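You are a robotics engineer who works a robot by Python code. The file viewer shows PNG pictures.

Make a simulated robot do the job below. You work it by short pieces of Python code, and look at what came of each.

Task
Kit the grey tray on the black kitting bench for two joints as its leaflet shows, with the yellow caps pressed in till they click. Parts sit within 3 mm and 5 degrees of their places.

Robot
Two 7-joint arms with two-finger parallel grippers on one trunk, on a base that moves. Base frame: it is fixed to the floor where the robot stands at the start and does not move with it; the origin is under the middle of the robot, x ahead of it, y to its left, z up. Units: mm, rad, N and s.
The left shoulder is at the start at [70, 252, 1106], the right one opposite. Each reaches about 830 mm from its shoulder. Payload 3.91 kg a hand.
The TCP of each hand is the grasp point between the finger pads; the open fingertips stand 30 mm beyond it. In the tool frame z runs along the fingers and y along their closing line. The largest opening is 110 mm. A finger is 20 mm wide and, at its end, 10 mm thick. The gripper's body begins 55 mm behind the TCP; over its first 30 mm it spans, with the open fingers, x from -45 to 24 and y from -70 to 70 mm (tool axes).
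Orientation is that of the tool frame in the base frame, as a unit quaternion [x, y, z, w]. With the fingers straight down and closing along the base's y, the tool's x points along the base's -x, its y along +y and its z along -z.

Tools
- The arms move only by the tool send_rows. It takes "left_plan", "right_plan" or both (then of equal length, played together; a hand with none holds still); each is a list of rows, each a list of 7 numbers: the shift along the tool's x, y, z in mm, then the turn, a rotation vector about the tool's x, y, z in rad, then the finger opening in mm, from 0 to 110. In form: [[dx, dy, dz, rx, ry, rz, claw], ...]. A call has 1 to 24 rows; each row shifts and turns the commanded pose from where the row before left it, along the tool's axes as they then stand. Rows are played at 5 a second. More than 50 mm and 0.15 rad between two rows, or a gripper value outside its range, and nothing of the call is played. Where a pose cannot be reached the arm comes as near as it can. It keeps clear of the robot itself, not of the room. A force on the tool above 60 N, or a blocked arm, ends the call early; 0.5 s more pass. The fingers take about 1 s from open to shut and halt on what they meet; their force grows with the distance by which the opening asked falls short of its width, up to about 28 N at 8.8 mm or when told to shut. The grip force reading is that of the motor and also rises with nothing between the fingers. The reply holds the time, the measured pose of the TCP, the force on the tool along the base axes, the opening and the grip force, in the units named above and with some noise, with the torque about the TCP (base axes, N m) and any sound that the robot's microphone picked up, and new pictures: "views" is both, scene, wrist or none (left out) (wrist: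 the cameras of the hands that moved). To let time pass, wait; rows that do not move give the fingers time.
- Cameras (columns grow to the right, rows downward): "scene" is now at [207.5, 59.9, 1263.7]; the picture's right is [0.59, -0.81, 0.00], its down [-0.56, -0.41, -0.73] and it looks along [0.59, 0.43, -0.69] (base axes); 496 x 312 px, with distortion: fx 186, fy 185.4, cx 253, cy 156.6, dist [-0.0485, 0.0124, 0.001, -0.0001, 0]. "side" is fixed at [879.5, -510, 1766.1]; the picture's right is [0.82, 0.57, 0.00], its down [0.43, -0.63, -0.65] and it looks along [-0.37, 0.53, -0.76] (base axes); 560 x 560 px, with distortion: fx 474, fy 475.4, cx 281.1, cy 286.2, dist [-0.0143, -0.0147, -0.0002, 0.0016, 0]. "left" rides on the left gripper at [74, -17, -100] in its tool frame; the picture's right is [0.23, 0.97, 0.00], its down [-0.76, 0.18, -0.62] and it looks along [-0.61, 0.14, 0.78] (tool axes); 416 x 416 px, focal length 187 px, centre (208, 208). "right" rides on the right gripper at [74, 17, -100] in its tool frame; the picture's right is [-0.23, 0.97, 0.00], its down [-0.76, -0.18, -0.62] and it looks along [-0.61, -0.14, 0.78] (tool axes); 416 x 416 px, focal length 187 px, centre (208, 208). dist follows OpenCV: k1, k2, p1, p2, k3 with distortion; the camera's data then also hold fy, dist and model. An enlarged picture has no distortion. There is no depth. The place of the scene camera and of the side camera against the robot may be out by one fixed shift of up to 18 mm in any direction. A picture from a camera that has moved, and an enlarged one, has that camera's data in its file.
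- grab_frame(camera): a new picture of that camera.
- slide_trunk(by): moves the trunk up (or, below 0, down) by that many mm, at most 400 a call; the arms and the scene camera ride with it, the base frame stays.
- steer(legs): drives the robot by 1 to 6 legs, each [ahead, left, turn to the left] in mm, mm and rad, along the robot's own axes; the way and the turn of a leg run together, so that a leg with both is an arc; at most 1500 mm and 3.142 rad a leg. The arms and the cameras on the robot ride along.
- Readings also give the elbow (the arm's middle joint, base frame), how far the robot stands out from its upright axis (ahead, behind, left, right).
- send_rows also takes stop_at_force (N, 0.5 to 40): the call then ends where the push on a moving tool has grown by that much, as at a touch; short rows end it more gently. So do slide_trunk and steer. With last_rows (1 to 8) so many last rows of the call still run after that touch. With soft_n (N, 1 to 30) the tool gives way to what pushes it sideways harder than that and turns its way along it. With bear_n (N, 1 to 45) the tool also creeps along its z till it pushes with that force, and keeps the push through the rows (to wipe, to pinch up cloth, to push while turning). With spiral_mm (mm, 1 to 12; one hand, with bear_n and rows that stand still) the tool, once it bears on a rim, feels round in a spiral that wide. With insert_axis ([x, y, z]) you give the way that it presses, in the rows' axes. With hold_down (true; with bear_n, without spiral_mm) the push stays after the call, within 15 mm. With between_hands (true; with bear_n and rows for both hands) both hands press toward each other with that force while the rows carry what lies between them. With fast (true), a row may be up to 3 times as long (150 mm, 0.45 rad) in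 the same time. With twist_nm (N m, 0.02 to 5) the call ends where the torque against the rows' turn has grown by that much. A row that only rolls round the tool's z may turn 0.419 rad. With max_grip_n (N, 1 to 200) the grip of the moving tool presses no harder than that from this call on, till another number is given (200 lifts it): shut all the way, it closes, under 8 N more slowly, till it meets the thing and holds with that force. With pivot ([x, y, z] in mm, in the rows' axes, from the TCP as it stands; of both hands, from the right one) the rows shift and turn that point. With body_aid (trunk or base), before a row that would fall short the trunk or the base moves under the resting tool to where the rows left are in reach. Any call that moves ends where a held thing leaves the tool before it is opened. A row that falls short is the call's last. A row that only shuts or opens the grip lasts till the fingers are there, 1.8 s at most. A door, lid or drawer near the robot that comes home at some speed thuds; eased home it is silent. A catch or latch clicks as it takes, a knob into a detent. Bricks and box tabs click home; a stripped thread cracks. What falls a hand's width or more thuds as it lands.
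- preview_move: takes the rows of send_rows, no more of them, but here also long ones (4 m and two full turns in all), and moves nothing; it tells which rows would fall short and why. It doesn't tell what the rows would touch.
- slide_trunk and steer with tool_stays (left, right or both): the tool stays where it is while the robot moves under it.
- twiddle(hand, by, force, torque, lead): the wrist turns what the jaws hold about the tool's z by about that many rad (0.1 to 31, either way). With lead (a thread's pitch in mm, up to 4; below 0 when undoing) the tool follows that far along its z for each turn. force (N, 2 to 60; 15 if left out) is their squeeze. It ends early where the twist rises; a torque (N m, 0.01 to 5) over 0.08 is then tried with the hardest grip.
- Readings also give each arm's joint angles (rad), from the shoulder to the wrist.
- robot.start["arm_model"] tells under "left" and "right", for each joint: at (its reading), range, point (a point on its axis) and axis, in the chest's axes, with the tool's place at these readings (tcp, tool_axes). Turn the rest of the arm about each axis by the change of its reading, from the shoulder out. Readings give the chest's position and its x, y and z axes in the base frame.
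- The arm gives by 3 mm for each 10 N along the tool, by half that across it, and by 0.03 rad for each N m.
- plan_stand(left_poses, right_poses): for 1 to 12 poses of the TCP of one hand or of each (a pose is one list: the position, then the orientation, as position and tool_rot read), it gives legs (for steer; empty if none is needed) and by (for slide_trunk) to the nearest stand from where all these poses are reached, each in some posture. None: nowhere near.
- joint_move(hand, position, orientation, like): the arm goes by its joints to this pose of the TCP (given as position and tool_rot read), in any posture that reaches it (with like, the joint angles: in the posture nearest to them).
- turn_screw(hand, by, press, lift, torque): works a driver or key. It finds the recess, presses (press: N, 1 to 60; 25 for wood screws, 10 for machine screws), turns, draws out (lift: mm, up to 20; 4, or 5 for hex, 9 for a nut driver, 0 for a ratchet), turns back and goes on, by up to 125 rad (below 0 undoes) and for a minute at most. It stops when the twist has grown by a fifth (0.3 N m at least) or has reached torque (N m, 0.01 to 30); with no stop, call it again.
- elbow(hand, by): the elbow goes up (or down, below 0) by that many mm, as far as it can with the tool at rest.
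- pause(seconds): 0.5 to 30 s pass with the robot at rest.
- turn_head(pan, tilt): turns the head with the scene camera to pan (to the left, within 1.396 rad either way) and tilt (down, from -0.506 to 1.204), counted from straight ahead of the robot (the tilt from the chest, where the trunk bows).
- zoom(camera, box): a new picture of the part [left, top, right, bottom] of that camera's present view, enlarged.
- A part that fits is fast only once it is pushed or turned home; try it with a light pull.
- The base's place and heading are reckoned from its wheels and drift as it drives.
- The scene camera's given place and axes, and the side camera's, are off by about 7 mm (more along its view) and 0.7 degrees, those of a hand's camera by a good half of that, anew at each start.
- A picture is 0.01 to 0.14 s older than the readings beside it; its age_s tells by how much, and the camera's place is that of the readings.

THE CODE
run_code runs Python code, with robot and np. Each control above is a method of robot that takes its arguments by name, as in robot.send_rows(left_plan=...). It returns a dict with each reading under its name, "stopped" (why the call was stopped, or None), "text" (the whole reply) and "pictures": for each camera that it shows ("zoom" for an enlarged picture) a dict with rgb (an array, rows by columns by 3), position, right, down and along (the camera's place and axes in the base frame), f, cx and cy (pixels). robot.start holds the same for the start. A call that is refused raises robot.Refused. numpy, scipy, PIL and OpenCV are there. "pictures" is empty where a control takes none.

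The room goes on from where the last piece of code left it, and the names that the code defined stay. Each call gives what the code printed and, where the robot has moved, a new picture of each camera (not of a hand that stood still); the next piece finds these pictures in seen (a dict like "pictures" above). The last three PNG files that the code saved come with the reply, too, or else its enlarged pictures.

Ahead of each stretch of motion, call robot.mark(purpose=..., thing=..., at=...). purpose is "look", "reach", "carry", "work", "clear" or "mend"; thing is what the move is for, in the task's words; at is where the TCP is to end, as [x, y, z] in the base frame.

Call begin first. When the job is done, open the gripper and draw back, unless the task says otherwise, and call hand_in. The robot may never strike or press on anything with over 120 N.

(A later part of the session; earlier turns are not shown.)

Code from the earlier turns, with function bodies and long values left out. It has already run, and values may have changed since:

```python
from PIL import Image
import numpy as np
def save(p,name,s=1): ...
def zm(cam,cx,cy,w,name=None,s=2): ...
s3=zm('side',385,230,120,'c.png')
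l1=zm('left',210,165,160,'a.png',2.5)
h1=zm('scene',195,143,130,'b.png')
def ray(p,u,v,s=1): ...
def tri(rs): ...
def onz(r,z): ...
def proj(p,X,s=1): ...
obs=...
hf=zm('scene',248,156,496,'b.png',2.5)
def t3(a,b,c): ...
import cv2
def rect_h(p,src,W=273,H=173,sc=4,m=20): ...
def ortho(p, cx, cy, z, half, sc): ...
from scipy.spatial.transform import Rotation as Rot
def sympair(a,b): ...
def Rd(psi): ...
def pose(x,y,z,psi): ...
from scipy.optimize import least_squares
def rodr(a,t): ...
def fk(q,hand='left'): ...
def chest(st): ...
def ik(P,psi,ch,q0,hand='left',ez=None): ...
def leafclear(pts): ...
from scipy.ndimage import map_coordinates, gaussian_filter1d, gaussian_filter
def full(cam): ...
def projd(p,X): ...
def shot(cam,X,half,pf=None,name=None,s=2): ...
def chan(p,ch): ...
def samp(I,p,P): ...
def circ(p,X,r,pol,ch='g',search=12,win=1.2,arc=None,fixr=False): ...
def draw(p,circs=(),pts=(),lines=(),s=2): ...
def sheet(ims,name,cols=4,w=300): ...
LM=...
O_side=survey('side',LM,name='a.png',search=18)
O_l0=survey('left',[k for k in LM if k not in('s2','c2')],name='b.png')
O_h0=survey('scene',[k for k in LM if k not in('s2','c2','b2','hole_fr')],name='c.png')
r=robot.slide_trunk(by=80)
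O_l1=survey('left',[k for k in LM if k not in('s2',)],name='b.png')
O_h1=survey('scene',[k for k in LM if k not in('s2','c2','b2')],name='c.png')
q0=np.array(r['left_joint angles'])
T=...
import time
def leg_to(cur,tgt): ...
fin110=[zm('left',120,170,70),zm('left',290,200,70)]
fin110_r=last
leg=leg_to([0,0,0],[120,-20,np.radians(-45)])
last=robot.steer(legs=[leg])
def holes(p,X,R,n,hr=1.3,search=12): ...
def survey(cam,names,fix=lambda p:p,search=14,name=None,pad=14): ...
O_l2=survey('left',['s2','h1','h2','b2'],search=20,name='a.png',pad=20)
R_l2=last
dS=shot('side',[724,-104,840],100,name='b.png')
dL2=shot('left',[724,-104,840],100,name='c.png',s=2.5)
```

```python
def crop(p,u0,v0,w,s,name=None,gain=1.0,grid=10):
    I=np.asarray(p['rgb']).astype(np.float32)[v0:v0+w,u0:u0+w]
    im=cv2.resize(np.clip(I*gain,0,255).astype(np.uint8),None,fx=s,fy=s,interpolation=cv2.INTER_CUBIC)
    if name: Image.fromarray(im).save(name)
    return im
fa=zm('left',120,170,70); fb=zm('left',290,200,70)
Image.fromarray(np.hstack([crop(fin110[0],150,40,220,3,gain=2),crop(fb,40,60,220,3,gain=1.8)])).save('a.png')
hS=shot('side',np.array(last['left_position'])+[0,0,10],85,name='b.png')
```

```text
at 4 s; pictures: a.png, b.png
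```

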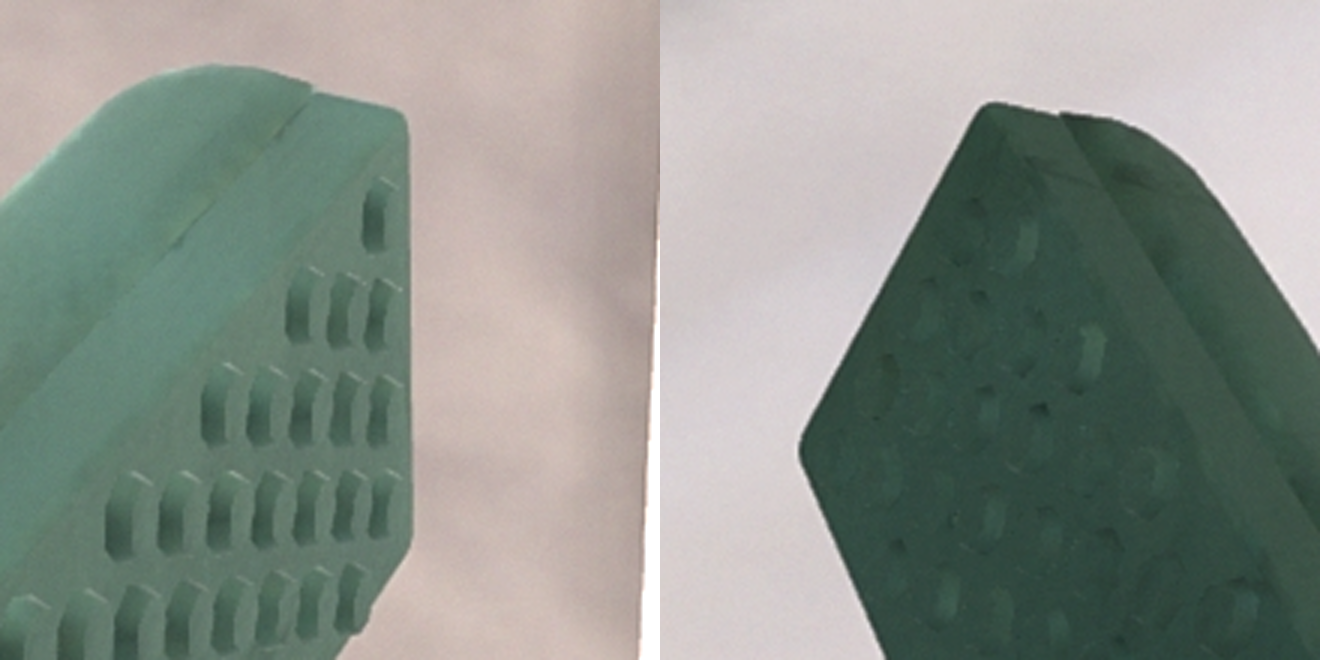

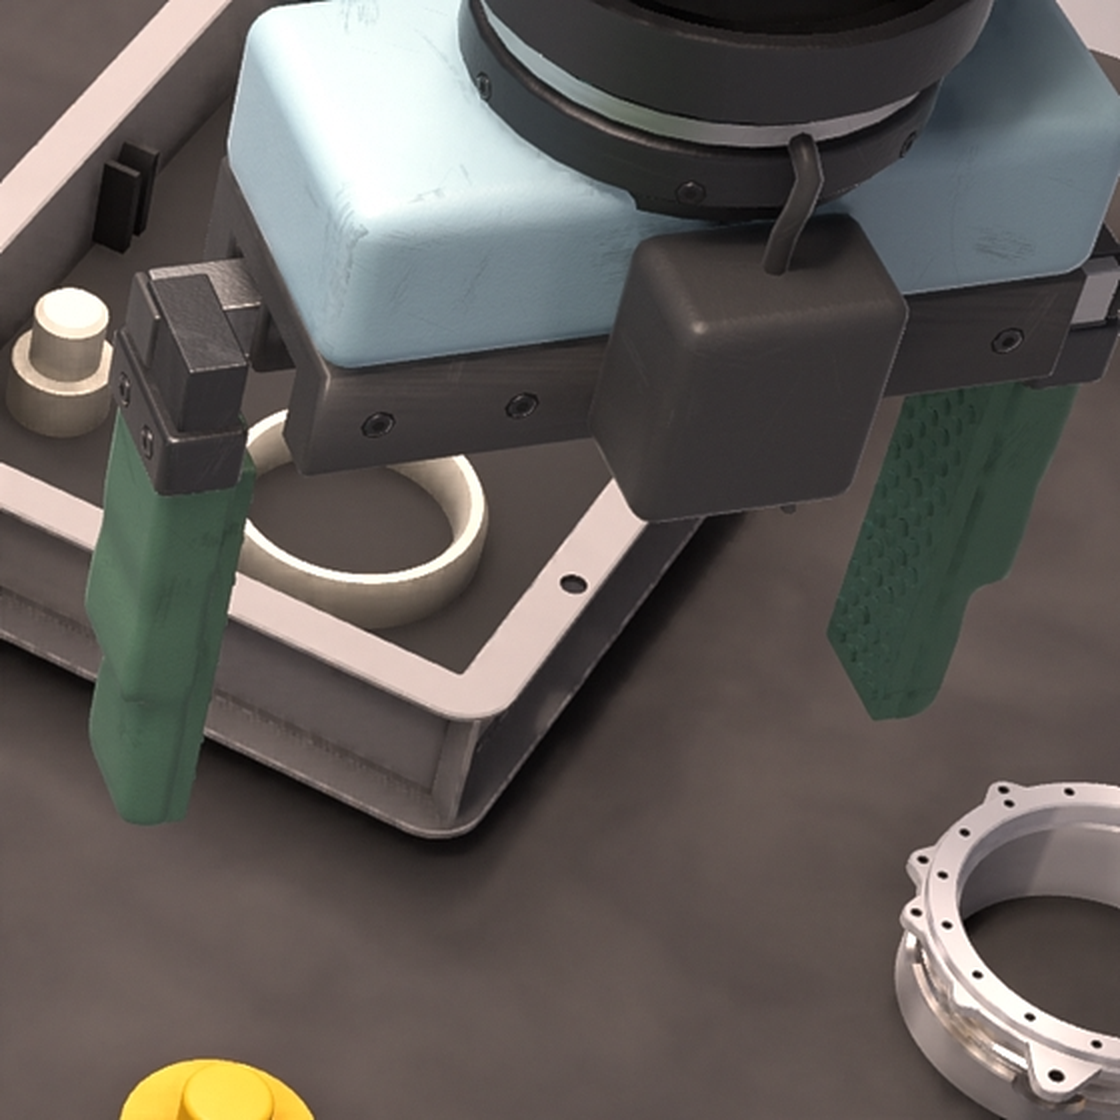

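```python
def T4(R,t):
    T=np.eye(4);T[:3,:3]=R;T[:3,3]=t;return T
def ex(v): return T4(Rot.from_rotvec(np.array(v[3:])/1000).as_matrix(),v[:3])
def camT(p):
    R=np.stack([p['right'],p['down'],p['along']],1); U,_,Vt=np.linalg.svd(R); return T4(U@Vt,p['position'])
def readT(r): return T4(Rot.from_quat(r['left_tool_rot']).as_matrix(),r['left_position'])
inv=np.linalg.inv
def ap(T,X): return np.asarray(X,float)@T[:3,:3].T+T[:3,3]
Ms=[inv(readT(robot.start))@camT(O_l0['b1']['p']),inv(readT(fin110_r))@camT(O_l1['b1']['p']),inv(readT(R_l2))@camT(O_l2['s2']['p'])]
for m in Ms: print(m[:3,3],Rot.from_matrix(m[:3,:3]).as_rotvec()*1000)
def avgM(): return T4(Rot.from_matrix([m[:3,:3] for m in Ms]).mean().as_matrix(),np.mean([m[:3,3] for m in Ms],0))
M=avgM()
def meta(p): return {a:b for a,b in p.items() if a!='rgb'}
VIEWS={}  # name: (cam, stand, camT)
OBS=[]    # (view, landmark or tool point, intrinsics, uv, sigma_mm)
def addobs(view,cam,stand,k,p,uv,sig):
    if view not in VIEWS: VIEWS[view]=(cam,stand,camT(p))
    OBS.append((view,k,np.array([(uv[0]-p['cx'])/p['f'],(uv[1]-p['cy'])/p['f']]),sig))
def addsurvey(view,cam,stand,O,skip=(),minfr=0.65):
    for k,o in O.items():
        if k in skip: continue
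        isH=LM[k][3]=='H'
        if o['fr']<(0.4 if isH or k[:3]=='peg' else minfr) or o['rms']>0.35: continue
        sig=0.12 if cam!='scene' else 0.25
        if k[:3]=='peg' and o['fr']<0.8: sig=0.5
        if k[0]=='c': sig=0.6
        if isH and 'ph' not in o: sig=0.7
        addobs(view,cam,stand,k,o['p'],o['uv'],sig)
addsurvey('side','side',0,O_side); addsurvey('l0','left',0,O_l0); addsurvey('l1','left',0,O_l1,skip=['c2']); addsurvey('l2','left',1,O_l2)
addsurvey('h0','scene',0,O_h0); addsurvey('h1','scene',0,O_h1)
LM['divA']=[[716,-20,842],0,0,''];LM['divB']=[[730,-185,842],0,0,'']
for i in range(4): LM['hold%d'%i]=[[720,-100,808],0,0,'']
for k,a,b in [('divA',(755,126),(882,264)),('divB',(337,912),(274,798)),('hold0',(552,314),(695,247)),('hold1',(764,421),(842,439)),('hold2',(527,881),(506,725)),('hold3',(305,766),(355,561))]:
    addobs('side','side',0,k,dS,np.array(a)/2,0.3); addobs('l2','left',1,k,dL2,np.array(b)/2.5,0.35)
FOBS=[] # finger corners: (camera, tool view, sx, sy, opening, normalised uv, sigma)
def addf(cam,view,sx,sy,w,p,uv,sig=0.25): FOBS.append((cam,view,sx,sy,w,np.array([(uv[0]-p['cx'])/p['f'],(uv[1]-p['cy'])/p['f']]),sig))
addf('left',None,1,-1,110,fin110[0],(150+410/3,40+109/3),.15); addf('left',None,-1,-1,110,fin110[0],(150+414/3,40+548/3),.15)
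addf('left',None,1,1,110,fb,(40+326/3,60+99/3),.15); addf('left',None,-1,1,110,fb,(40+136/3,60+452/3),.15)
addf('side','l2',1,1,110,hS,(826/2,637/2),.4); addf('side','l2',-1,1,110,hS,(874/2,722/2),.4); addf('side','l2',-1,-1,110,hS,(186/2,821/2),.4)
GRP=lambda k:{'hole':'rim','pegL':'peg','pegR':'peg','ring':'ring','divA':'div','divB':'div','hold':'hold'}.get(k[:4],k[0] if len(k)==2 else k)
CAL={}
def BA(verbose=True,pos_sig=0.5,rot_sig=2.0):
    global CAL
    idx={};x0=[];pri=[]
    def add(n,v,s):
        idx[n]=slice(len(x0),len(x0)+len(v)); x0.extend(CAL.get(n,v)); pri.extend(s)
    add('side',[0]*6,[12]*3+[12]*3);add('scene',[0]*6,[12]*3+[12]*3);add('left',[0]*6,[4]*3+[7]*3)
    add('f',[0]*3,[3]*3); add('fing',[0,0,0],[0.5,0.5,0.3])
    for st in sorted({v[1] for v in VIEWS.values()}): add('st%d'%st,[0]*3,[20,20,30] if st else [1e-2]*3)
    for v,(cam,st,T) in VIEWS.items():
        if cam!='side': add('v_'+v,[0]*6,[pos_sig]*3+[rot_sig]*3)
    ks=sorted({o[1] for o in OBS})
    for k in ks: add('p_'+k,list(LM[k][0][:2]),[1e5]*2)
    for k in ks:
        if 'z_'+GRP(k) not in idx: add('z_'+GRP(k),[LM[k][0][2]],[1e5])
    pri=np.array(pri,float); ci={'side':0,'scene':1,'left':2}; Mi=inv(M)
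    vn=list(VIEWS); oi=np.array([vn.index(o[0]) for o in OBS]); ouv=np.array([o[2] for o in OBS]); osg=np.array([o[3] for o in OBS])
    oX=np.array([[idx['p_'+o[1]].start,idx['p_'+o[1]].start+1,idx['z_'+GRP(o[1])].start] for o in OBS]); oc=np.array([ci[VIEWS[o[0]][0]] for o in OBS])
    def res(x):
        TT={};TL={}
        for v,(cam,st,T) in VIEWS.items():
            if cam=='side': TT[v]=T@ex(x[idx['side']]); continue
            s=x[idx['st%d'%st]]; S=ex([s[0],s[1],0,0,0,s[2]])
            if cam=='left': TL[v]=S@T@Mi@ex(x[idx['v_'+v]]); TT[v]=TL[v]@M@ex(x[idx['left']])
            else: TT[v]=S@T@ex(x[idx['v_'+v]])@ex(x[idx[cam]])
        A=np.array([TT[v] for v in vn])[oi]; f=1+x[idx['f']]/1000
        Q=np.einsum('nij,ni->nj',A[:,:3,:3],x[oX]-A[:,:3,3])
        e=(Q[:,:2]/Q[:,2:]*f[oc][:,None]-ouv)*Q[:,2:]/osg[:,None]
        ef=[];fg=x[idx['fing']]
        for cam,v,sx,sy,w,uv,sg in FOBS:
            P=[sx*(10+fg[0]),sy*(w/2+fg[1]),30+fg[2]]
            q=ap(inv(M@ex(x[idx['left']])),P) if cam=='left' else ap(inv(TT['side'])@TL[v],P)
            ef.extend((q[:2]/q[2]*f[ci[cam]]-uv)*q[2]/sg)
        return np.concatenate([e.ravel(),ef,x/pri])
    s=least_squares(res,np.array(x0,float),loss='soft_l1',f_scale=2.5,max_nfev=40)
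    CAL={n:s.x[i].copy() for n,i in idx.items()}; sd=np.sqrt(np.diag(np.linalg.pinv(s.jac.T@s.jac)))
    for k in ks: LM[k][0]=np.array([*CAL['p_'+k],CAL['z_'+GRP(k)][0]])
    e=s.fun[:2*len(OBS)].reshape(-1,2)
    print('BA rms',np.sqrt((e**2).mean()).round(2),'finger',s.fun[2*len(OBS):2*len(OBS)+2*len(FOBS)].round(1))
    for o,ee in zip(OBS,e):
        if abs(ee).max()>3: print('  out',o[0],o[1],ee*o[3])
    if verbose:
        for n,i in idx.items():
            if n[:2]!='p_' and (verbose is True or n[:2]!='v_' or n[2:] in vn[-3:]): print(n,s.x[i],'+-',sd[i].round(1))
BA()
for k in LM: print(k,LM[k][0])
```

```text
[  72.9   -18.1  -100.26] [-570.1  -449.37 1286.73]
[ 72.1  -18.4  -98.88] [-569.87 -449.59 1286.73]
[ 71.61 -18.05 -99.15] [-566.87 -450.94 1287.25]
BA rms 35.34 finger [-1.5  3.1 -0.6  2.6  0.6 -2.   0.7 -3.1 -4.6  0.7 -4.3  1.6  0.2  3.1]
  out side b2 [0.1  0.39]
  out side c1 [-0.71 -2.3 ]
  out side c2 [2.64 1.07]
  out side h1 [-0.88 -0.27]
  out side h2 [-0.23 -1.16]
  out l0 hole_fl [ 0.09 -0.42]
  out l2 s2 [-0.18 -1.68]
  out l2 h1 [0.04 3.2 ]
  out l2 h2 [-0.08  1.46]
  out l2 b2 [ 0.32 -3.08]
  out h0 hole_nr [-1.37  0.26]
  out h0 hole_fl [ 0.62 -0.87]
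  out h0 b1 [0.15 1.29]
  out h1 hole_nl [-0.44  0.79]
  out h1 hole_nr [-1.19  0.5 ]
  out h1 hole_fr [ 0.39 -1.07]
  out h1 b1 [0.07 1.28]
  out side divA [1.47 0.85]
  out side divB [ 2.88 -0.19]
  out side hold0 [-0.1  43.29]
  out l2 hold0 [-20.48  46.56]
  out side hold1 [-37.22  23.99]
  out l2 hold1 [-49.62   7.64]
  out side hold2 [  2.25 -54.46]
  out l2 hold2 [ 14.75 -48.45]
  out side hold3 [ 42.45 -33.65]
  out l2 hold3 [ 46.13 -14.38]
side [-2.13  1.8  -0.57  0.9  -2.68 -2.53] +- [3.2 3.  6.6 1.2 1.9 2. ]
scene [ 2.68  0.68 -1.48  0.4   2.39 -0.21] +- [2.5 1.8 2.9 2.  3.3 2.6]
left [ 1.55  1.74  3.79 -0.48 -1.54  0.13] +- [0.4 0.5 1.1 2.  2.3 1.8]
f [-1.59 -0.96  0.42] +- [2.9 2.9 2.4]
fing [-0.33  0.34 -0.73] +- [0.1 0.3 0.5]
st0 [0. 0. 0.] +- [0. 0. 0.]
st1 [-0.61 -1.95 -4.  ] +- [2.5 3.9 3.8]
v_l0 [-1.37  2.52 -0.19  0.18 -0.54 -0.71] +- [0.6 1.2 0.4 1.4 1.5 1.4]
v_l1 [ 0.63  2.67  0.35 -0.84  0.72 -0.27] +- [0.5 1.2 0.4 1.4 1.5 1.4]
v_l2 [-0.43 -1.15  0.02  1.51 -0.65  2.53] +- [0.5 0.8 0.5 1.6 1.8 2.4]
v_h0 [ 0.44  0.32 -0.52  0.1   0.72 -0.02] +- [0.5 0.5 0.5 1.5 1.6 1.6]
v_h1 [ 1.29  0.12 -0.64  0.3   1.6  -0.19] +- [0.8 0.5 0.5 1.5 1.6 1.6]
z_b [812.34] +- [2.5]
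z_c [814.34] +- [2.6]
z_div [842.49] +- [2.5]
z_h [838.98] +- [3.4]
z_hold [808.63] +- [63.3]
z_rim [858.83] +- [2.2]
z_peg [853.85] +- [2.2]
z_ring [835.21] +- [2.3]
z_s [828.9] +- [2.3]
hole_nl [454.59 584.2  858.83]
hole_nr [452.71 403.29 858.83]
hole_fl [644.5  582.86 858.83]
hole_fr [642.59 401.58 858.83]
pegL [488.76 563.32 853.85]
pegR [487.21 424.5  853.85]
ringL [575.56 562.03 835.21]
ringR [574.05 423.78 835.21]
b1 [324.09 570.19 812.34]
b2 [632.17 141.62 812.34]
s1 [740.59 663.02 828.9 ]
s2 [747.74  72.07 828.9 ]
c1 [374.37 488.21 814.34]
c2 [644.22 227.95 814.34]
h1 [794.37 393.12 838.98]
h2 [779.74 227.76 838.98]
divA [714.32 -19.14 842.49]
divB [ 730.02 -185.59  842.49]
hold0 [718.91 -97.49 808.63]
hold1 [720.07 -96.84 808.63]
hold2 [ 719.78 -103.19  808.63]
hold3 [ 719.85 -103.17  808.63]
at 4 s; pictures: none, as the robot has not moved
```

```python
for k,a in [('hold0',(552,314)),('hold1',(764,421)),('hold2',(527,881)),('hold3',(305,766))]:
    CAL['p_'+k]=onz(ray(dS,*a,2),808)[:2]
_ls=least_squares
def least_squares(f,x0,**kw):
    if kw.get('loss')=='soft_l1':
        x=np.array(x0,float)
        for it in range(6):
            r0=f(x); J=np.stack([(f(x+1e-3*e)-r0)/1e-3 for e in np.eye(len(x))],1)
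            w=np.ones_like(r0); n=len(r0)-len(x)
            if it>=2: w[:n]=1/np.sqrt(1+(r0[:n]/2.5)**2)
            x=x-np.linalg.lstsq(J*w[:,None],r0*w,rcond=None)[0]
        class S: pass
        s=S(); s.x=x; s.fun=f(x); s.jac=J*w[:,None]; return s
    return _ls(f,x0,**kw)
BA()
for k in LM: print(k,LM[k][0])
```

```text
BA rms 0.25 finger [ 0.1  0.1 -0.1  0.1  0.2  0.1 -0.1 -0.3 -0.1 -0.7 -0.2  0.7  0.3  0. ]
side [-0.97  8.04  4.38  4.93 -6.31 -6.43] +- [2.5 2.6 5.8 0.9 1.4 1.6]
scene [-1.67  4.   -8.77  0.99 11.51 -8.72] +- [1.7 1.4 2.6 1.8 2.4 2.1]
left [ 1.43  2.79  4.51  9.51  0.15 -5.87] +- [0.3 0.3 0.9 1.5 1.7 1.2]
f [-0.78  0.17 -0.85] +- [2.7 2.8 2.1]
fing [-0.3   0.39 -0.01] +- [0.1 0.3 0.3]
st0 [-0.  0. -0.] +- [0. 0. 0.]
st1 [ -2.48   1.31 -14.28] +- [2.1 3.  2.6]
v_l0 [-0.33 -0.07 -0.13  0.87 -1.13 -0.05] +- [0.4 0.4 0.4 1.2 1.4 1.4]
v_l1 [ 0.31  0.09  0.39 -0.97  1.84  0.04] +- [0.4 0.4 0.4 1.3 1.4 1.4]
v_l2 [ 0.   -0.   -0.28  0.33 -0.06  0.07] +- [0.5 0.5 0.4 1.3 1.6 2. ]
v_h0 [-0.    0.02 -0.09  0.03 -0.04  0.05] +- [0.5 0.5 0.5 1.5 1.5 1.5]
v_h1 [ 0.   -0.02  0.08 -0.    0.36 -0.3 ] +- [0.5 0.5 0.5 1.5 1.5 1.5]
z_b [812.69] +- [2.1]
z_c [810.51] +- [2.2]
z_div [841.13] +- [2.]
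z_h [833.23] +- [2.]
z_hold [804.55] +- [2.2]
z_rim [858.55] +- [1.8]
z_peg [854.27] +- [1.9]
z_ring [835.11] +- [1.9]
z_s [829.45] +- [2.]
hole_nl [450.01 579.98 858.55]
hole_nr [449.33 399.48 858.55]
hole_fl [638.84 579.19 858.55]
hole_fr [638.19 398.76 858.55]
pegL [483.82 558.64 854.27]
pegR [483.22 420.71 854.27]
ringL [570.36 558.13 835.11]
ringR [569.82 420.45 835.11]
b1 [319.72 565.3  812.69]
b2 [629.16 139.34 812.69]
s1 [734.22 658.55 829.45]
s2 [744.41  70.11 829.45]
c1 [370.61 485.37 810.51]
c2 [637.03 227.93 810.51]
h1 [789.52 396.01 833.23]
h2 [775.75 228.67 833.23]
divA [710.21 -20.02 841.13]
divB [ 726.13 -187.5   841.13]
hold0 [691.87 -56.36 804.55]
hold1 [734.99 -52.19 804.55]
hold2 [ 744.27 -150.85  804.55]
hold3 [ 701.36 -155.61  804.55]
at 4 s; pictures: none, as the robot has not moved
```

```python
STAND=1
def Sx(st=None):
    s=CAL.get('st%d'%(STAND if st is None else st),CAL['st1']); return ex([s[0],s[1],0,0,0,s[2]])
def fix(p,cam=None,view=None):
    cam=cam or p['cam']; T=camT(p); ci={'side':0,'scene':1,'left':2}
    st=VIEWS[view][1] if view else None; dv=ex(CAL['v_'+view]) if view and cam!='side' else np.eye(4)
    if cam=='side': T=T@ex(CAL['side'])
    elif cam=='left': T=Sx(st)@T@inv(M)@dv@M@ex(CAL['left'])
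    else: T=Sx(st)@T@dv@ex(CAL[cam])
    q=dict(p); q.update(position=T[:3,3],right=T[:3,0],down=T[:3,1],along=T[:3,2],f=p['f']*(1+CAL['f'][ci[cam]]/1000))
    return q
S3=fix(s3,'side');L1=fix(l1,'left','l0');H1=fix(h1,'scene','h0')
for k,(a,b,c) in obs.items():
    rs=[ray(L1,*a,2.5),ray(S3,*c,2)]
    if b: rs.append(ray(H1,*b,2))
    print(k,*tri(rs))
print('floor far right corner',tri([ray(L1,121,665,2.5),(np.array([630,353,0.]),np.array([0,0,1.]))]))
print('floor far left corner',tri([ray(L1,745,790,2.5),ray(H1,574,166,2)]))
hn=['hole_nl','hole_nr','hole_fl','hole_fr']
def trayT():
    P=np.array([LM[k][0] for k in hn]); c=P.mean(0); ex_=(P[2]+P[3]-P[0]-P[1]); ey=(P[0]+P[2]-P[1]-P[3])
    a=(np.arctan2(ex_[1],ex_[0])+np.arctan2(-ey[0],ey[1]))/2
    return T4(Rot.from_euler('z',a).as_matrix(),[c[0],c[1],0]),np.degrees(a)
TT,ta=trayT(); print(TT[:3,3],ta)
for k in ['ringL','ringR','pegL','pegR']: print(k,ap(inv(TT),LM[k][0]))
def cropX(p,X,w,s,gain=1.0):
    u=proj(p,X); u0,v0=int(u[0]-w/2),int(u[1]-w/2)
    q=dict(p); I=np.pad(np.asarray(p['rgb']),((w,w),(w,w),(0,0)))[v0+w:v0+2*w,u0+w:u0+2*w].astype(np.float32)
    q['rgb']=cv2.resize(np.clip(255*(I/255)**(1/gain),0,255).astype(np.uint8),None,fx=s,fy=s,interpolation=cv2.INTER_CUBIC)
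    q.update(f=p['f']*s,cx=(p['cx']-u0)*s,cy=(p['cy']-v0)*s); return q
HS=fix(hS,'side')
qa=cropX(HS,ap(TT,[-80,0,835]),80,7,1.8); qb=cropX(L1,ap(TT,[80,0,835]),40,14,1.8); qc=cropX(H1,ap(TT,[80,0,835]),40,14,1.8); qd=cropX(S3,ap(TT,[80,0,835]),80,7,1.8)
Image.fromarray(np.vstack([np.hstack([qa['rgb'],qb['rgb']]),np.hstack([qc['rgb'],qd['rgb']])])).save('a.png')
```

```text
hole_nl [449.83 579.81 858.92] [0.3, 0.2, 0.2]
hole_nr [449.17 399.39 858.82] [0.1, 0.1, 0.1]
hole_fl [638.61 579.07 858.91] [0.3, 0.2, 0.3]
hole_fr [637.94 398.69 858.77] [0.1, 0.1]
pegL [483.7  557.61 854.19] [0.1, 0.1, 0.2]
pegR [483.26 420.84 853.64] [0.5, 0.3, 0.4]
ringL [569.88 557.03 835.67] [1.0, 0.4, 0.7]
ringR [569.23 420.64 834.83] [1.2, 0.4, 1.3]
c_nl [458.81 623.47 858.11] [0.3, 0.4, 0.5]
c_nr [458.18 355.   858.18] [0.5, 0.4, 0.4]
c_fl [630.31 622.69 858.32] [0.7, 1.2, 1.6]
c_fr [629.09 354.81 857.86] [0.5, 0.5]
floor far right corner (array([630.39, 354.23, 814.92]), [1.3, 1.3])
floor far left corner (array([631.04, 623.85, 816.55]), [0.6, 0.6])
[544.09 489.35   0.  ] -0.2194417707205233
ringL [ 26.    68.89 835.11]
ringR [ 25.99 -68.8  835.11]
pegL [-60.54  69.05 854.27]
pegR [-60.61 -68.88 854.27]
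at 4 s; pictures: a.png
```

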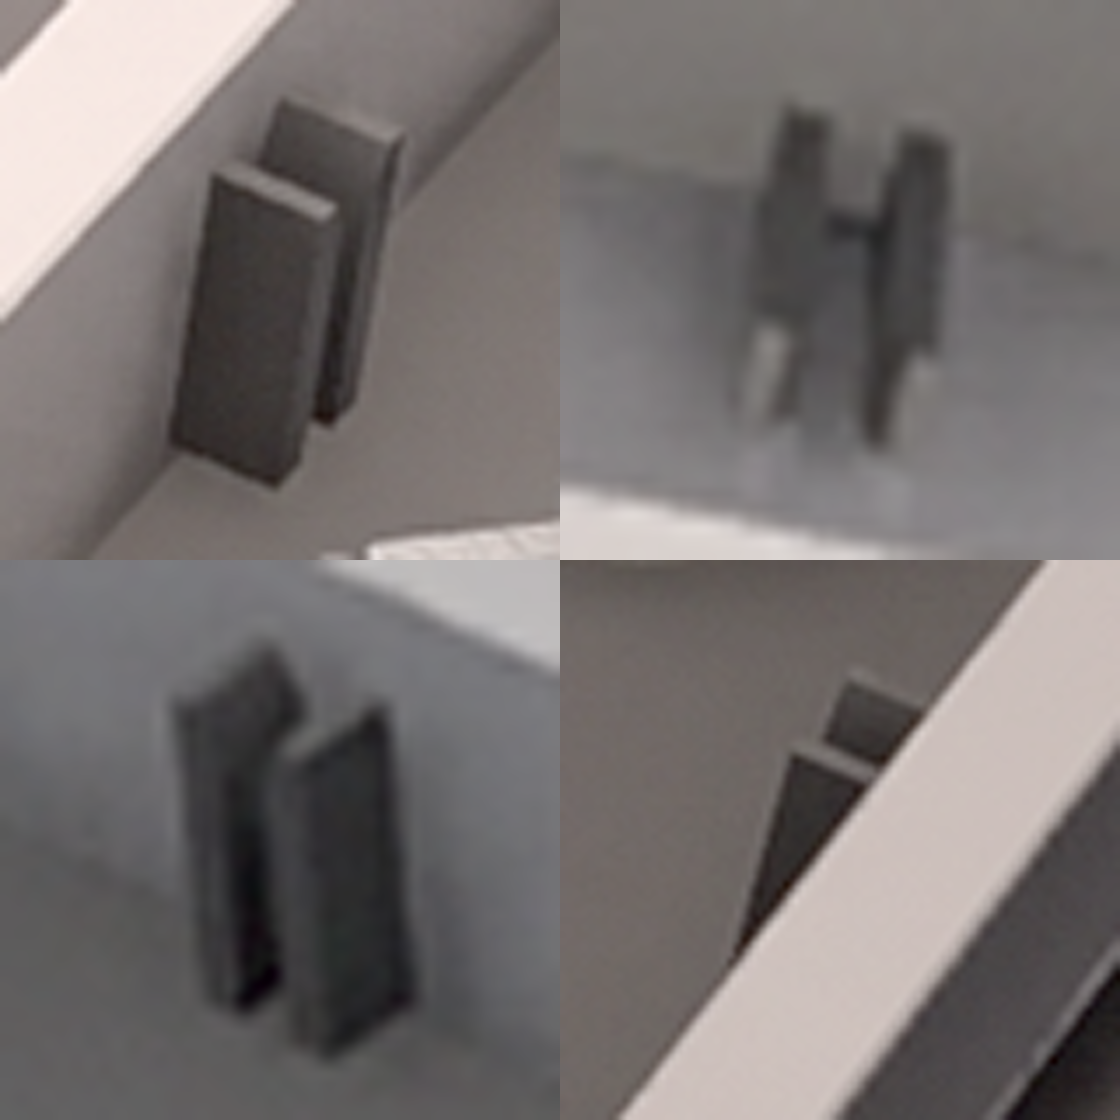

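```python
from scipy.spatial.transform import Slerp
DC=np.eye(4)   # local world correction from the last fix on landmarks
def tool(p=None):
    p=p or full('left'); return DC@Sx()@camT(p)@inv(M)
def yaw(T): return np.degrees(np.arctan2(-T[0,1],T[1,1]))
def show(T): return f"{T[:3,3]} yaw {yaw(T):.2f} tilt {np.degrees(T[:2,2])}"
GRIP=110.
def brief(r):
    ks=['t','left_position','left_contact_force','left_wrist_torque','left_grip_width','left_grasp_force','left_joint angles','left_elbow','chest position']
    known=set(robot.start.keys())
    print('stopped:',r['stopped'],'|',' '.join(f"{k.replace('left_','')}={np.round(r[k],2).tolist()}" for k in ks if k in r))
    for ln in r['text'].split('\n'):
        if ln.split(':')[0] not in known and not ln.startswith('right'): print('  >',ln)
def plan(wps,T0=None,step=40,rstep=0.135,blend=40,ease=True):
    T0=tool() if T0 is None else T0
    y0=yaw(T0); y0+=360*np.round((wps[0][3]-y0)/360)
    P=[np.array([*T0[:3,3],y0,GRIP])]
    for w in wps: P.append(np.array([*w[:4],w[4] if len(w)>4 else P[-1][4]],float))
    Q=[P[0]]
    for i in range(1,len(P)-1):
        la=np.linalg.norm((P[i]-P[i-1])[:3]); lb=np.linalg.norm((P[i+1]-P[i])[:3])
        a=P[i]+(P[i-1]-P[i])*min(blend/max(la,1e-6),0.5); b=P[i]+(P[i+1]-P[i])*min(blend/max(lb,1e-6),0.5)
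        for t in np.linspace(0,1,12): Q.append((1-t)**2*a+2*t*(1-t)*P[i]+t*t*b)
    Q=np.array(Q+[P[-1]]); d=np.diff(Q,axis=0)
    s=np.concatenate([[0],np.cumsum(np.maximum(np.linalg.norm(d[:,:3],axis=1)/step,abs(np.radians(d[:,3]))/rstep)+1e-9)])
    n=1
    while True:
        k=np.arange(n); v=np.minimum(1,np.minimum(k+0.8,n-k-0.3)/2.2) if ease else np.ones(n)
        if v.sum()>=s[-1]: break
        n+=1
    u=np.cumsum(v)/v.sum(); W=np.stack([np.interp(u*s[-1],s,Q[:,j]) for j in range(5)],1)
    tilt=(Rot.from_matrix(T0[:3,:3])*Rd(y0).inv()).as_rotvec()
    rows=[];Tp=T0
    for w,uu in zip(W,u):
        T=T4((Rot.from_rotvec(tilt*(1-uu))*Rd(w[3])).as_matrix(),w[:3]); D=inv(Tp)@T
        rows.append([*map(float,D[:3,3]),*map(float,Rot.from_matrix(D[:3,:3]).as_rotvec()),float(np.clip(w[4],0,110))]); Tp=T
    return rows
def send(rows,**kw):
    global last,GRIP
    for i in range(0,len(rows),24):
        last=robot.send_rows(left_plan=rows[i:i+24],**kw); GRIP=rows[i:i+24][-1][6]
        if last['stopped']: break
    brief(last); print('tool',show(tool())); return last
def check(rows):
    rr=rows
    if len(rows)>24:
        rr=[]
        for i in range(0,len(rows),2):
            D=np.eye(4)
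            for r in rows[i:i+2]: D=D@T4(Rot.from_rotvec(r[3:6]).as_matrix(),r[:3])
            rr.append([*map(float,D[:3,3]),*map(float,Rot.from_matrix(D[:3,:3]).as_rotvec()),r[6]])
    t=robot.preview_move(left_plan=rr)['text']; print(len(rows),'rows:',t); return t.startswith('every row is in reach')
def go(wps,purpose=None,thing=None,kw={},**pk):
    rows=plan(wps,**pk)
    if not check(rows): raise RuntimeError('not in reach')
    if purpose: mark(purpose,thing,wps[-1][:3])
    return send(rows,**kw)
def mark(purpose,thing,X): robot.mark(purpose=purpose,thing=thing,at=[round(float(v),1) for v in ap(inv(Sx()),X[:3])])
print(show(tool()))
check(plan([(718.2,-103.8,960,-84.6,32),(718.2,-103.8,851,-84.6,32)]))
rows=plan([(718.2,-103.8,960,-84.6,32),(718.2,-103.8,895,-84.6,32)]); check(rows)
```

```text
[ 732.92   29.85 1218.64] yaw -44.30 tilt [ 0.01 -0.1 ]
12 rows: every row is in reach
11 rows: every row is in reach
at 4 s; pictures: scene, side
```

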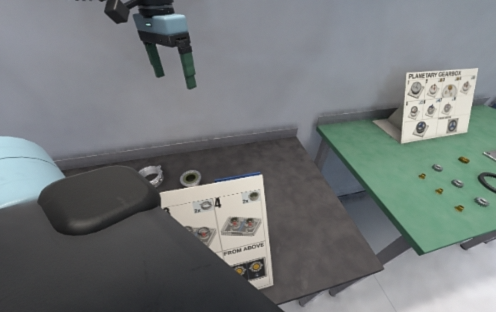

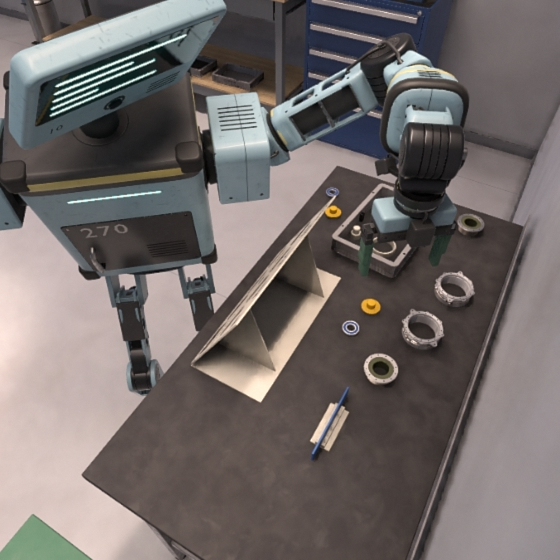

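```python
mark('reach','blue divider',(718.2,-103.8,851))
send(rows)
dS3=shot('side',[718,-104,845],100,name='b.png'); dL3=shot('left',[718,-104,841],95,name='c.png',s=2.5)
Image.fromarray(draw(fix(dL3),pts=[LM[k][0] for k in LM if k[:3] in('div',) or k[:4]=='hold'],s=2.5)).save('c.png')
```

```text
stopped: None | t=6.7 position=[722.2, -95.4, 894.7] contact_force=[-0.1, 0.0, 0.0] wrist_torque=[0.03, -0.01, -0.01] grip_width=32.1 grasp_force=0.1 joint angles=[-0.76, 2.36, 0.53, 1.7, 1.88, -0.86, -0.08] elbow=[651.4, 133.6, 1276.5] chest position=[140.4, -40.1, 1199.9]
  > left joints allow a turn about the tool's z of: [2.967, -3.142]
tool [ 719.76 -103.36  895.75] yaw -84.58 tilt [-0.09  0.15]
at 7 s; pictures: scene, left, side, b.png, c.png
```

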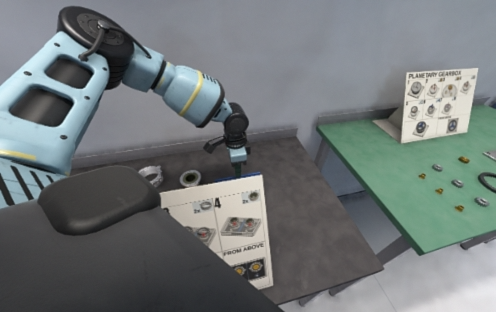

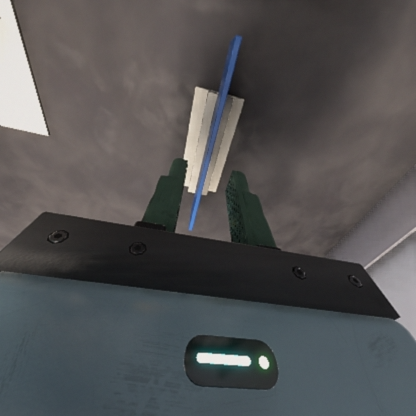

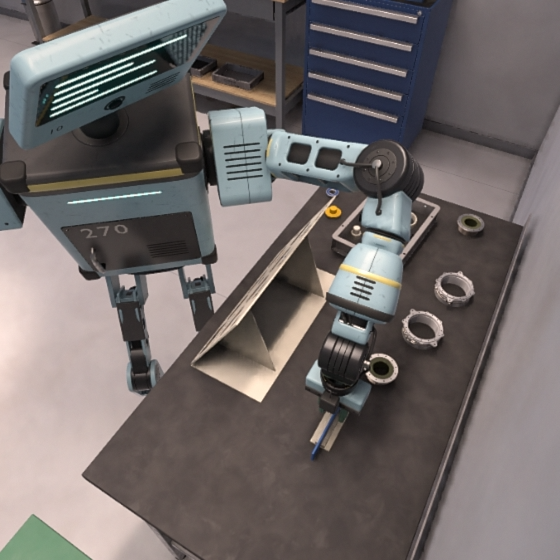

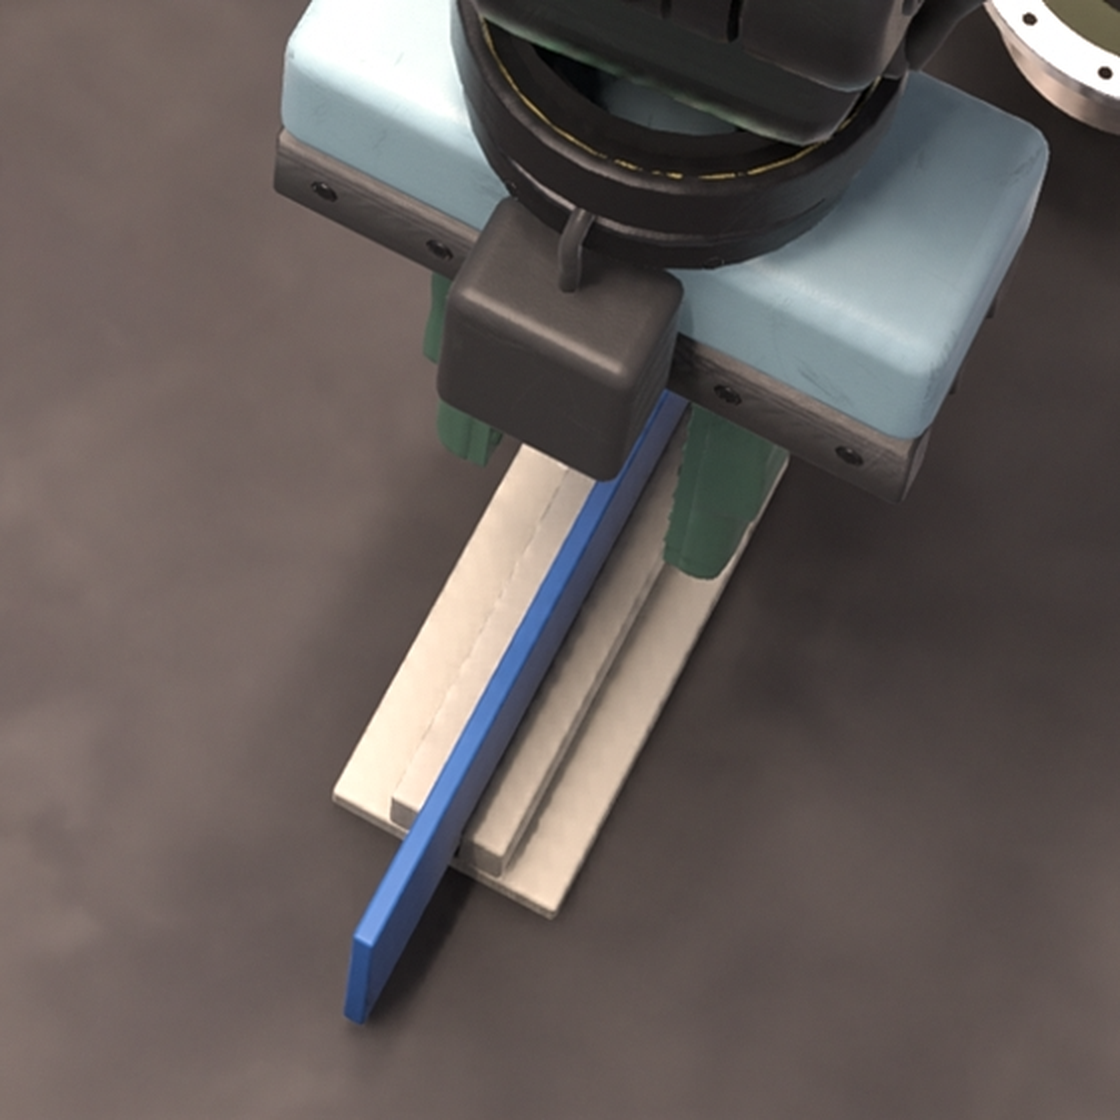

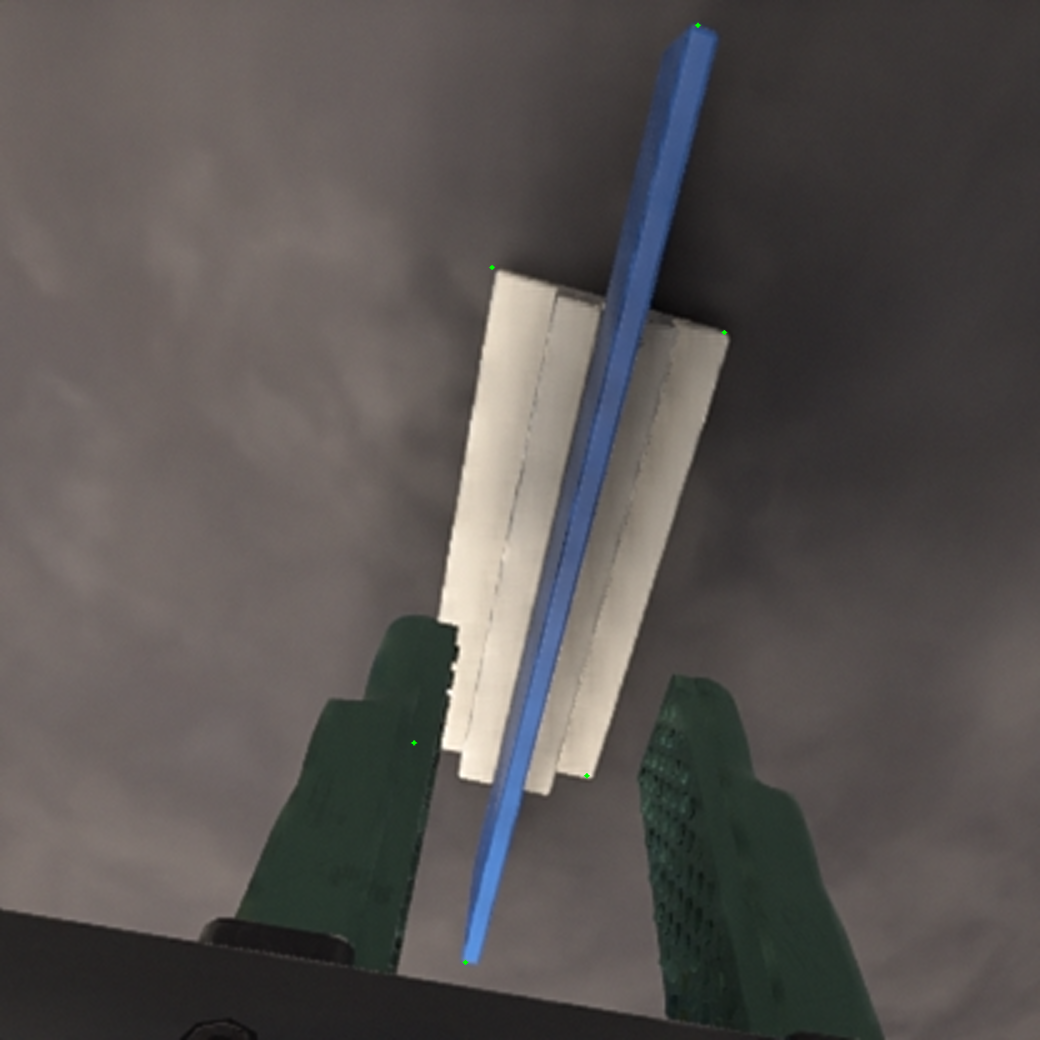

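```python
for k,b in [('divA',(706,29)),('divB',(470,963)),('hold0',(497,270)),('hold1',(730,336)),('hold2',(594,779))]:
    addobs('l3','left',1,k,dL3,np.array(b)/2.5,0.35)
addf('left',None,1,-1,32,dL3,(460/2.5,626/2.5),.3); addf('left',None,1,1,32,dL3,(676/2.5,673/2.5),.3)
addf('side','l3',-1,-1,32,dS3,(483/2,467/2),.3); addf('side','l3',-1,1,32,dS3,(662/2,565/2),.3)
m=inv(readT(last))@camT(dL3); print(m[:3,3],Rot.from_matrix(m[:3,:3]).as_rotvec()*1000)
BA(pos_sig=0.7)
def vtool(v): return Sx(VIEWS[v][1])@VIEWS[v][2]@inv(M)@ex(CAL['v_'+v])
T=vtool('l3'); print(show(T)); A,B=LM['divA'][0],LM['divB'][0]; print(A,B,(A+B)/2,np.linalg.norm(A-B),ap(inv(T),[A,B]))
```

```text
[  73.    -16.51 -100.57] [-567.91 -449.39 1288.66]
BA rms 0.28 finger [-0.   0.  -0.2 -0.   0.5  0.3  0.1 -0.2  0.2 -0.7  0.2  0.8 -0.9  0.3  0.5 -0.3 -1.4 -0.   0.6  2.2 -0.6 -1.5]
side [-1.23  8.18  1.55  4.97 -6.36 -6.78] +- [2.4 1.6 3.8 0.9 1.4 1.5]
scene [-1.5   3.85 -9.76  1.11 11.54 -9.01] +- [1.6 1.2 2.2 1.8 2.4 2.1]
left [ 1.41  2.83  3.32  8.49  0.25 -6.13] +- [0.3 0.3 0.5 1.5 1.6 1.1]
f [-0.14 -0.04 -0.44] +- [2.6 2.8 1.9]
fing [-0.23  0.85 -0.01] +- [0.1 0.1 0.3]
st0 [-0.  0. -0.] +- [0. 0. 0.]
st1 [ -2.67   1.18 -15.09] +- [1.5 2.2 2.3]
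v_l0 [-0.44 -0.07 -0.01  1.04 -0.54 -0.06] +- [0.5 0.5 0.4 1.2 1.4 1.4]
v_l1 [ 0.41  0.1   0.49 -0.79  2.01  0.07] +- [0.5 0.5 0.5 1.3 1.4 1.4]
v_l2 [ 0.04  0.49 -0.71  0.22 -0.91 -0.79] +- [0.6 0.5 0.5 1.3 1.5 1.7]
v_h0 [-0.01  0.03 -0.11  0.02  0.01  0.04] +- [0.6 0.6 0.6 1.5 1.5 1.5]
v_h1 [ 0.   -0.02  0.08  0.02  0.31 -0.29] +- [0.6 0.6 0.6 1.5 1.5 1.5]
v_l3 [-0.34 -0.35  0.22  0.64 -0.11  0.56] +- [0.6 0.6 0.6 1.9 2.  1.7]
z_b [813.02] +- [0.9]
z_c [810.83] +- [1.1]
z_div [841.56] +- [0.9]
z_h [833.57] +- [1.]
z_hold [805.19] +- [0.9]
z_rim [858.95] +- [0.8]
z_peg [854.65] +- [0.9]
z_ring [835.49] +- [0.9]
z_s [829.85] +- [0.9]
[ 719.17 -104.45  895.53] yaw -84.66 tilt [-0.12  0.14]
[710.6  -20.65 841.56] [ 726.55 -188.49  841.56] [ 718.57 -104.57  841.56] 168.59530464073438 [[ 84.09  -0.63  54.19]
 [-84.51  -0.37  53.75]]
at 7 s; pictures: none, as the robot has not moved
```

```python
c=(A+B)/2
rows=plan([(c[0],c[1],852.5,-84.57,14)],T0=T,step=18); rows+= [[0,0,0,0,0,0,0]]
mark('reach','blue divider',(c[0],c[1],852.5)); send(rows)
if last['left_grip_width']>0.3 and not last['stopped']:
    mark('carry','blue divider',(544,489,865))
    send([[0,0,-d,0,0,0,0] for d in (4,8,14,16,10)])
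dS4=shot('side',tool()[:3,3]-[0,0,40],100,name='b.png'); dL4=zm('left',208,150,300,'c.png',2.5)
```

```text
stopped: None | t=8.5 position=[722.4, -96.4, 854.7] contact_force=[0.1, -0.2, 0.0] wrist_torque=[-0.02, 0.01, 0.0] grip_width=3.1 grasp_force=27.9 joint angles=[-0.87, 2.39, 0.53, 1.64, 1.86, -0.78, -0.06] elbow=[653.3, 117.4, 1255.0] chest position=[140.4, -40.0, 1199.9]
  > left joints allow a turn about the tool's z of: [2.967, -3.142]
tool [ 718.93 -103.8   853.8 ] yaw -84.62 tilt [-0.19  0.07]
stopped: None | t=9.9 position=[722.2, -95.9, 904.9] contact_force=[-0.2, 0.4, -0.6] wrist_torque=[0.02, -0.03, 0.02] grip_width=3.1 grasp_force=28.1 joint angles=[-0.74, 2.35, 0.54, 1.71, 1.88, -0.88, -0.07] elbow=[647.1, 138.8, 1283.4] chest position=[140.4, -40.0, 1199.9]
  > left joints allow a turn about the tool's z of: [2.967, -3.142]
tool [ 718.76 -104.39  904.87] yaw -84.65 tilt [-0.14  0.2 ]
at 10 s; pictures: scene, left, side, b.png, c.png
```

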